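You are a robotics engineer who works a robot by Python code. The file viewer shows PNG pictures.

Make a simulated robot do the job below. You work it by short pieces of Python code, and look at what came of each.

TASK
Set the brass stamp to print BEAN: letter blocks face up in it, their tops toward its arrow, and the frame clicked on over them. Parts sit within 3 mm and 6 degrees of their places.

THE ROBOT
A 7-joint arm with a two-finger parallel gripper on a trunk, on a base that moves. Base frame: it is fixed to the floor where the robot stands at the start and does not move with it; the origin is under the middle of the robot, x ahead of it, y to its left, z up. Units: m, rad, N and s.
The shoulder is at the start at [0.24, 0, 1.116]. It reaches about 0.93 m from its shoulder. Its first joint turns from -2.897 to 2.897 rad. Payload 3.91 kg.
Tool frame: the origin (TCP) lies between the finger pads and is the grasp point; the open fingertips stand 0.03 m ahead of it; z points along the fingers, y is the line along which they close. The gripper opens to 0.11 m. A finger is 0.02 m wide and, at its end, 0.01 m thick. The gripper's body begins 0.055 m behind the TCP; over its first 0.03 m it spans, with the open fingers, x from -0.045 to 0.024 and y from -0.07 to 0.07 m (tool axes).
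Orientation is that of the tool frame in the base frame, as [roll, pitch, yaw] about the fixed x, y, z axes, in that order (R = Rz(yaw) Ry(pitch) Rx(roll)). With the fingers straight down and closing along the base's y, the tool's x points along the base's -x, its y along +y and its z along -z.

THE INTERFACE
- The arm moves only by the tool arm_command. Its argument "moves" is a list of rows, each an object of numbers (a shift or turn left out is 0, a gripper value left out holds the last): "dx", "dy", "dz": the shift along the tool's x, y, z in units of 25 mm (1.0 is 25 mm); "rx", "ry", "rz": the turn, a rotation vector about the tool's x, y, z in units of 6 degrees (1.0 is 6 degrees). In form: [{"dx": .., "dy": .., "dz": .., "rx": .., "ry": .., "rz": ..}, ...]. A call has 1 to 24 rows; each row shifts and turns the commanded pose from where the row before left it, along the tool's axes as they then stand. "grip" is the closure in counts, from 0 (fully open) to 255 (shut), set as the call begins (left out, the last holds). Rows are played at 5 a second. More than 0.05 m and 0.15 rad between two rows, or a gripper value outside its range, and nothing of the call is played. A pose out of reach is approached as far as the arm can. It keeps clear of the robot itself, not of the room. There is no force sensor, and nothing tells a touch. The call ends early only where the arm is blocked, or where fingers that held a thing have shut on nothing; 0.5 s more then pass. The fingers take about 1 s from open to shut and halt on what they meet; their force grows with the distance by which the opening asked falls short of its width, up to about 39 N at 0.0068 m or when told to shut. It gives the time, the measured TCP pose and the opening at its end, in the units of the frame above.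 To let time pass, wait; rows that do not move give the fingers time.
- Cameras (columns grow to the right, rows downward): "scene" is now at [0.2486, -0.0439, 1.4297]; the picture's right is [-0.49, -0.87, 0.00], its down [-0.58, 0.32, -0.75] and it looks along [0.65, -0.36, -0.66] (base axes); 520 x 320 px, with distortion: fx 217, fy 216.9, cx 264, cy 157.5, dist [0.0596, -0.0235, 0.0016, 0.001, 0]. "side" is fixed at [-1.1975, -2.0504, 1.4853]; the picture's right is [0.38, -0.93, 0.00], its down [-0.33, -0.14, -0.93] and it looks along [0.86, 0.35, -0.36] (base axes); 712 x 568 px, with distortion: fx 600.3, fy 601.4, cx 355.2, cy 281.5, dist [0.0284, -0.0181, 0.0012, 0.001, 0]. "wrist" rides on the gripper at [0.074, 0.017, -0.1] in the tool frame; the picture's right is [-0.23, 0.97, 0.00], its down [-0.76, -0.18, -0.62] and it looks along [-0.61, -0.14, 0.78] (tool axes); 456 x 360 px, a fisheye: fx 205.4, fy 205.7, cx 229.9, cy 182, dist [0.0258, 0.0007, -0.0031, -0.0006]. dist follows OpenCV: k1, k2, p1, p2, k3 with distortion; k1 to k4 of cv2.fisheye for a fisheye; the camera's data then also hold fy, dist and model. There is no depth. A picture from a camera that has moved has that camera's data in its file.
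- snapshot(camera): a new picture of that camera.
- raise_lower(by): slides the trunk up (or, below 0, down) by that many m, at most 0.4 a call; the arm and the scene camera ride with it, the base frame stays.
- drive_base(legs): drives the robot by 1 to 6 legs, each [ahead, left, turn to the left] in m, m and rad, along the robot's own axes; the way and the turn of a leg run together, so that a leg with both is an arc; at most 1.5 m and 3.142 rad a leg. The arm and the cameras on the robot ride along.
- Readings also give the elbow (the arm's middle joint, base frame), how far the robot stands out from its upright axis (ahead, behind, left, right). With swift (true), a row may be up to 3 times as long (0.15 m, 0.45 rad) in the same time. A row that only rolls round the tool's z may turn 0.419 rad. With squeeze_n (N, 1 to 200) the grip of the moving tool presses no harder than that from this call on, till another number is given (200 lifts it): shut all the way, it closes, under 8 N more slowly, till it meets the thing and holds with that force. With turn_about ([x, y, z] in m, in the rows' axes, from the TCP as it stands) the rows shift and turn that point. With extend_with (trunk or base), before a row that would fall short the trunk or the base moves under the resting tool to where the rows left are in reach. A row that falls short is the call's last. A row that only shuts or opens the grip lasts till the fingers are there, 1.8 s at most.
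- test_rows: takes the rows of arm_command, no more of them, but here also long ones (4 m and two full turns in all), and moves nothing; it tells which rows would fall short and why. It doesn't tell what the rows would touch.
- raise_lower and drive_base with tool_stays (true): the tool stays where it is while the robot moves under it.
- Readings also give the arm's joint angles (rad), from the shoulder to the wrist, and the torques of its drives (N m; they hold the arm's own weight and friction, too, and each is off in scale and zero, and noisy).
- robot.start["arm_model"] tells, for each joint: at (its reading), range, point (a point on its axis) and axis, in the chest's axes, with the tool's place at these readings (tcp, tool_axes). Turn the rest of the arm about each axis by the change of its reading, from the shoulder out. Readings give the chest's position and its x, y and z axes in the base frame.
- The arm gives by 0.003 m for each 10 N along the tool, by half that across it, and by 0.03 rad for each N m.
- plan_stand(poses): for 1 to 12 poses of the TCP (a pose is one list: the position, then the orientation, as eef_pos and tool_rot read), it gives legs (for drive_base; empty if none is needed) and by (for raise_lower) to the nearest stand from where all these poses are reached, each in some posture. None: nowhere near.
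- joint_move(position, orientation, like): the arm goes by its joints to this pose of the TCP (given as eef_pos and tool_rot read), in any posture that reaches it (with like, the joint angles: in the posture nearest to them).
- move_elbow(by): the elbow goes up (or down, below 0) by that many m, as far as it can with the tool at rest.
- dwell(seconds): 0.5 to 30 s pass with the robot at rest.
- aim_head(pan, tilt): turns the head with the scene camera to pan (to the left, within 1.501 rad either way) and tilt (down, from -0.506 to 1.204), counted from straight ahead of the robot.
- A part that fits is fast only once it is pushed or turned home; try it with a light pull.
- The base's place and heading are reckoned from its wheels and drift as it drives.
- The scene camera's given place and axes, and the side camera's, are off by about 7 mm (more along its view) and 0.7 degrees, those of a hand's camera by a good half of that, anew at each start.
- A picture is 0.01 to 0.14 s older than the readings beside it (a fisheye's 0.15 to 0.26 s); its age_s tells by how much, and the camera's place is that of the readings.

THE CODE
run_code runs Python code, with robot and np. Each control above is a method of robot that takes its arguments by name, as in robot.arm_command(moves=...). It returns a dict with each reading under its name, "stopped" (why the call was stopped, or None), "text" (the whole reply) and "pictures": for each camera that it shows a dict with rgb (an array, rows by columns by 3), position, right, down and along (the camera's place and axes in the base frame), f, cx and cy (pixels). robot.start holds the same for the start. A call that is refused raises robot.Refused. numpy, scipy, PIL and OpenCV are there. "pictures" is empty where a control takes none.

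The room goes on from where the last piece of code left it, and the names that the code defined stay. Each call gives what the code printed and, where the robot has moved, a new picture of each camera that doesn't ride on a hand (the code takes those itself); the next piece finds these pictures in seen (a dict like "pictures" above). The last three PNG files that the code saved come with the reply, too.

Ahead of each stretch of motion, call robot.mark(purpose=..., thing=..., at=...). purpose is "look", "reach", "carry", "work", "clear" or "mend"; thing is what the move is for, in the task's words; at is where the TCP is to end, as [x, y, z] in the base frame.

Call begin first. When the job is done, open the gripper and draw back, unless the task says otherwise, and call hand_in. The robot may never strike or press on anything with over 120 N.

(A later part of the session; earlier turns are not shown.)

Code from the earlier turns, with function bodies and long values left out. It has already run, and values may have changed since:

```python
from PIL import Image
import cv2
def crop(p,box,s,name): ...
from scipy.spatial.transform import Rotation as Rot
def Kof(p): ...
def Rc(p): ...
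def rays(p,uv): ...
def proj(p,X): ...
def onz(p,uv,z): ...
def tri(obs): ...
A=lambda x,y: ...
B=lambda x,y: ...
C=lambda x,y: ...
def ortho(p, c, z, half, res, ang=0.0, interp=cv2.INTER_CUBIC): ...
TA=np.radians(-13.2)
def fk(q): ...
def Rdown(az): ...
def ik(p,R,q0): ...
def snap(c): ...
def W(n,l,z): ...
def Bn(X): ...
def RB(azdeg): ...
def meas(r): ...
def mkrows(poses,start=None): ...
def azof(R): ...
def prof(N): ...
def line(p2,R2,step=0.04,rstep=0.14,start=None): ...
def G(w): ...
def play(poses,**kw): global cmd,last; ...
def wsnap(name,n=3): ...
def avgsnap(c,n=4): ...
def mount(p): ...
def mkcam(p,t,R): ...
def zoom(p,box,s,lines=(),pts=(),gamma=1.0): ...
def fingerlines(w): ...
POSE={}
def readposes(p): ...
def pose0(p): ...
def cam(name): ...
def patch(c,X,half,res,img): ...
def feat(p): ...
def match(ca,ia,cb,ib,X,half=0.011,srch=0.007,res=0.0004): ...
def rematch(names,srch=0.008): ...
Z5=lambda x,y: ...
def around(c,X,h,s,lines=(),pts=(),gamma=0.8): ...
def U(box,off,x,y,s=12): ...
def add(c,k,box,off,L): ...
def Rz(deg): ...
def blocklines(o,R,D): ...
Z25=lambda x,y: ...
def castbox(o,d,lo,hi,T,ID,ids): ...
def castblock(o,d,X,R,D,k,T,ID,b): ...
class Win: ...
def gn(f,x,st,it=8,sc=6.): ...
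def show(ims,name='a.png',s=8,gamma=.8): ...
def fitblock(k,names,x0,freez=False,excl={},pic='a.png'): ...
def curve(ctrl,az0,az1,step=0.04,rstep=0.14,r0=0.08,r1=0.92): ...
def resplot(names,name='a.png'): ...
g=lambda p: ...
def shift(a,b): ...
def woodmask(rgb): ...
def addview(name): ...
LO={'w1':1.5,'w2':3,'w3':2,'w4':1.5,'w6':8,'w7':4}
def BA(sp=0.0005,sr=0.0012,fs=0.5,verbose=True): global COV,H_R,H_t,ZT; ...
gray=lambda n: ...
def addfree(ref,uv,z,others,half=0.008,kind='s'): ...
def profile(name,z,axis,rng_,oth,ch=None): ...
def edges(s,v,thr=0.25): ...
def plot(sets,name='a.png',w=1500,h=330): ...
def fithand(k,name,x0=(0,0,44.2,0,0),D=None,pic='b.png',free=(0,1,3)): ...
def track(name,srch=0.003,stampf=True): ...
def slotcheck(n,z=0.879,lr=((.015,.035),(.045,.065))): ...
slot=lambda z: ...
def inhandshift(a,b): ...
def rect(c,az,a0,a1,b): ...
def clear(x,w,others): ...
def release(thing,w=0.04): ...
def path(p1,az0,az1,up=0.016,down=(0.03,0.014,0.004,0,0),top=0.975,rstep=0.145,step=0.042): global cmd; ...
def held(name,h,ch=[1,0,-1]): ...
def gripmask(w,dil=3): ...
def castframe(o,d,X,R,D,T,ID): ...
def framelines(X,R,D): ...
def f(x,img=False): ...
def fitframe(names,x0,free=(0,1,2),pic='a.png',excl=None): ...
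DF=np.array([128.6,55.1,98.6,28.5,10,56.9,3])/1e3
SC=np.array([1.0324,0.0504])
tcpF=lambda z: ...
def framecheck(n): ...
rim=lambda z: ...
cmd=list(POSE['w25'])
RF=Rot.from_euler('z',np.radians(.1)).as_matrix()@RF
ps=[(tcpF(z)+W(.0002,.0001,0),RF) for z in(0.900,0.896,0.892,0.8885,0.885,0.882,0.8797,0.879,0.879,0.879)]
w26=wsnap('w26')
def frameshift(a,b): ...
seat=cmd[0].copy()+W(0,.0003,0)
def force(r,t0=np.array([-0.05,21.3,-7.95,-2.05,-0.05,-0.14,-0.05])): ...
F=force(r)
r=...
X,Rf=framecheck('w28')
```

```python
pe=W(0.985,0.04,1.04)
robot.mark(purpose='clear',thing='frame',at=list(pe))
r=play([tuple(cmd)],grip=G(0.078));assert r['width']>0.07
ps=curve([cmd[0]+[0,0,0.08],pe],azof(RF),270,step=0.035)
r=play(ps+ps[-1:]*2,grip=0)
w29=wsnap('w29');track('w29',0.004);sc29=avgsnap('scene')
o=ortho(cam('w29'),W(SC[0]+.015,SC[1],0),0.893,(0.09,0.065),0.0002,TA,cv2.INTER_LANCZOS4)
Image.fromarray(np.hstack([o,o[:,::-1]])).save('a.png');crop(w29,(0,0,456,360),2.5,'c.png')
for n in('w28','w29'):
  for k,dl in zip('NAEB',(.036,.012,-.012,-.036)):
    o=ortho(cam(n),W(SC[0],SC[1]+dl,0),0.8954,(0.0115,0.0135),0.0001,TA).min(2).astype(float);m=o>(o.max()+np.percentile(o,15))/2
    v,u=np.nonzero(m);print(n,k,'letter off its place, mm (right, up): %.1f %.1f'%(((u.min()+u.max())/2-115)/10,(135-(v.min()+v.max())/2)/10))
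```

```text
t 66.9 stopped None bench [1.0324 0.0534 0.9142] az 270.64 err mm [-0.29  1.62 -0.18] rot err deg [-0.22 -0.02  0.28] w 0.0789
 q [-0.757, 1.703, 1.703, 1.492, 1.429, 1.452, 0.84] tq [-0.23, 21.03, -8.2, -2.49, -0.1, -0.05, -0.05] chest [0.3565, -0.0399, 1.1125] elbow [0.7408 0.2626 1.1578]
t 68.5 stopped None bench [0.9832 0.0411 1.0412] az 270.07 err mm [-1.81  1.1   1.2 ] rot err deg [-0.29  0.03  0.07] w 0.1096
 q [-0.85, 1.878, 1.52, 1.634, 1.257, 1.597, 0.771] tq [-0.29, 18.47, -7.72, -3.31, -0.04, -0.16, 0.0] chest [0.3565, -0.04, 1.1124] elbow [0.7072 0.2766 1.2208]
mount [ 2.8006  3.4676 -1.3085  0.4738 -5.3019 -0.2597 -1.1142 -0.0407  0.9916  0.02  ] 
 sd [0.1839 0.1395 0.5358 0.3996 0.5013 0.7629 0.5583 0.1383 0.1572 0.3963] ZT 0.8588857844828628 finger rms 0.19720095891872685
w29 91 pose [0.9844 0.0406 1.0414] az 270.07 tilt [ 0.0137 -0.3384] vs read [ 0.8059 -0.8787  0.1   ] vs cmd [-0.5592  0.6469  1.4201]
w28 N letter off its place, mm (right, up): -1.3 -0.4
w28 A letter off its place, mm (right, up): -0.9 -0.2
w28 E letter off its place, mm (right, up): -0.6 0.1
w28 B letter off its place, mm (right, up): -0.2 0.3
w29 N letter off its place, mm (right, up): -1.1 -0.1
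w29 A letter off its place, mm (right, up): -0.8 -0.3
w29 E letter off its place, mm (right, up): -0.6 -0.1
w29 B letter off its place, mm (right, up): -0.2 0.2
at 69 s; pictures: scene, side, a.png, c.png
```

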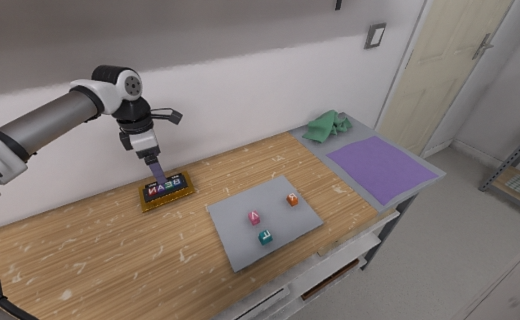

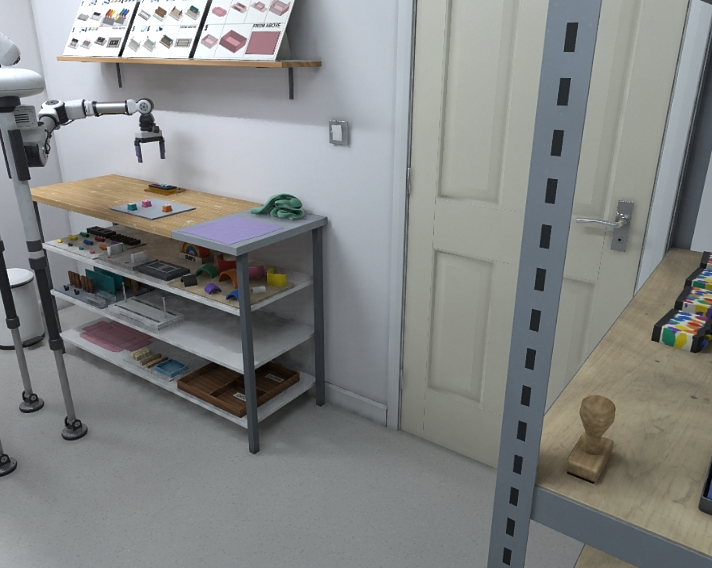

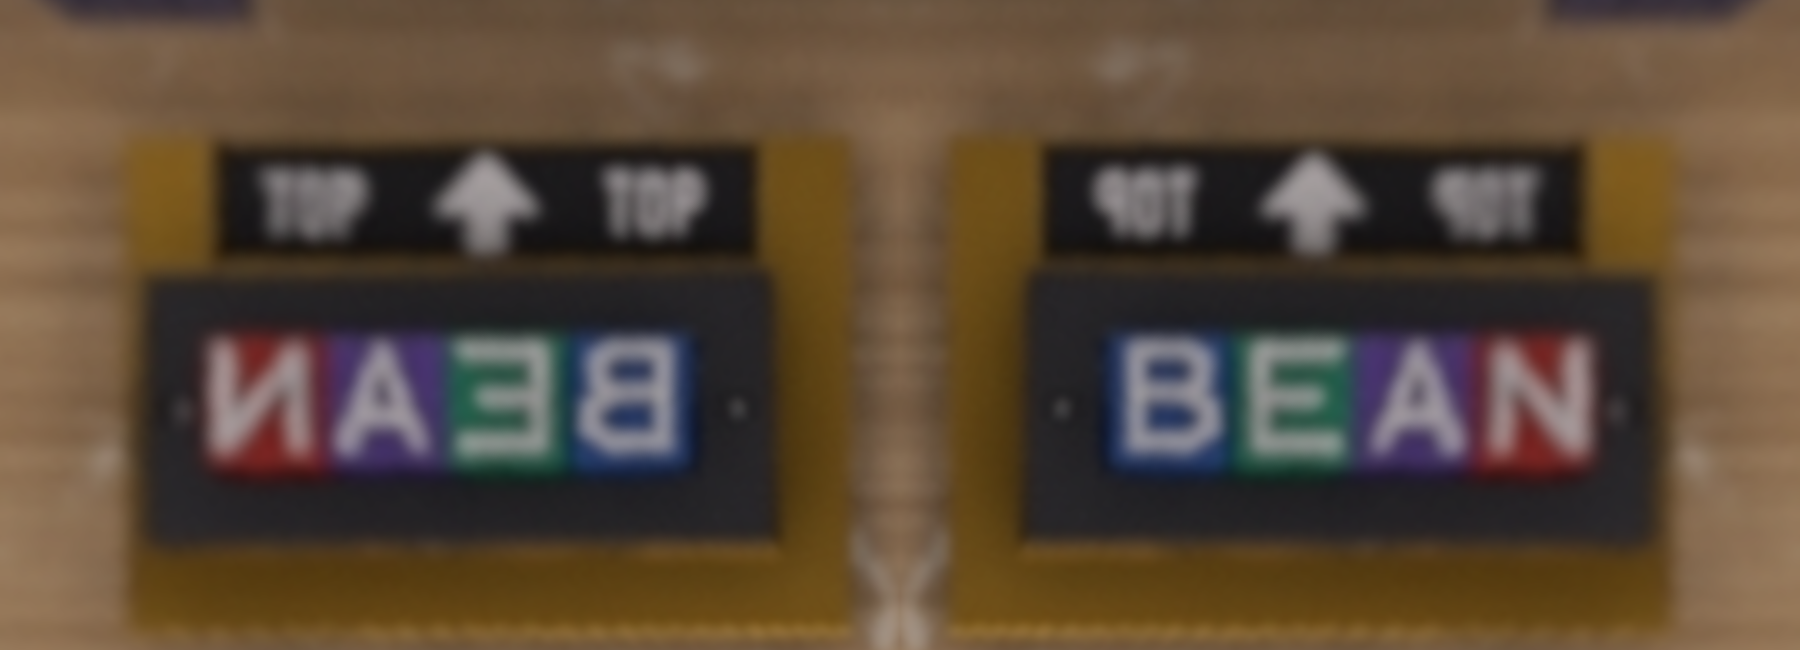

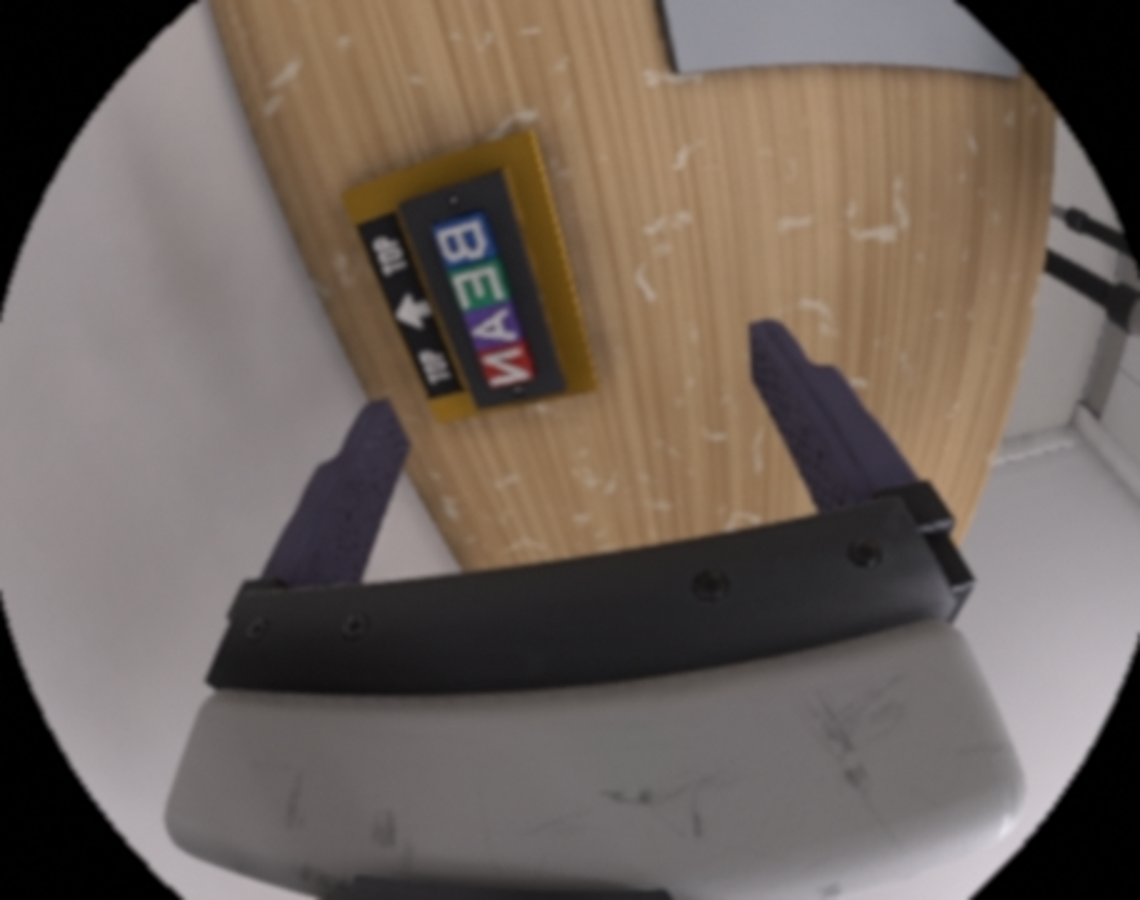

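Request:
hand_in()

```text
Handed in.
```

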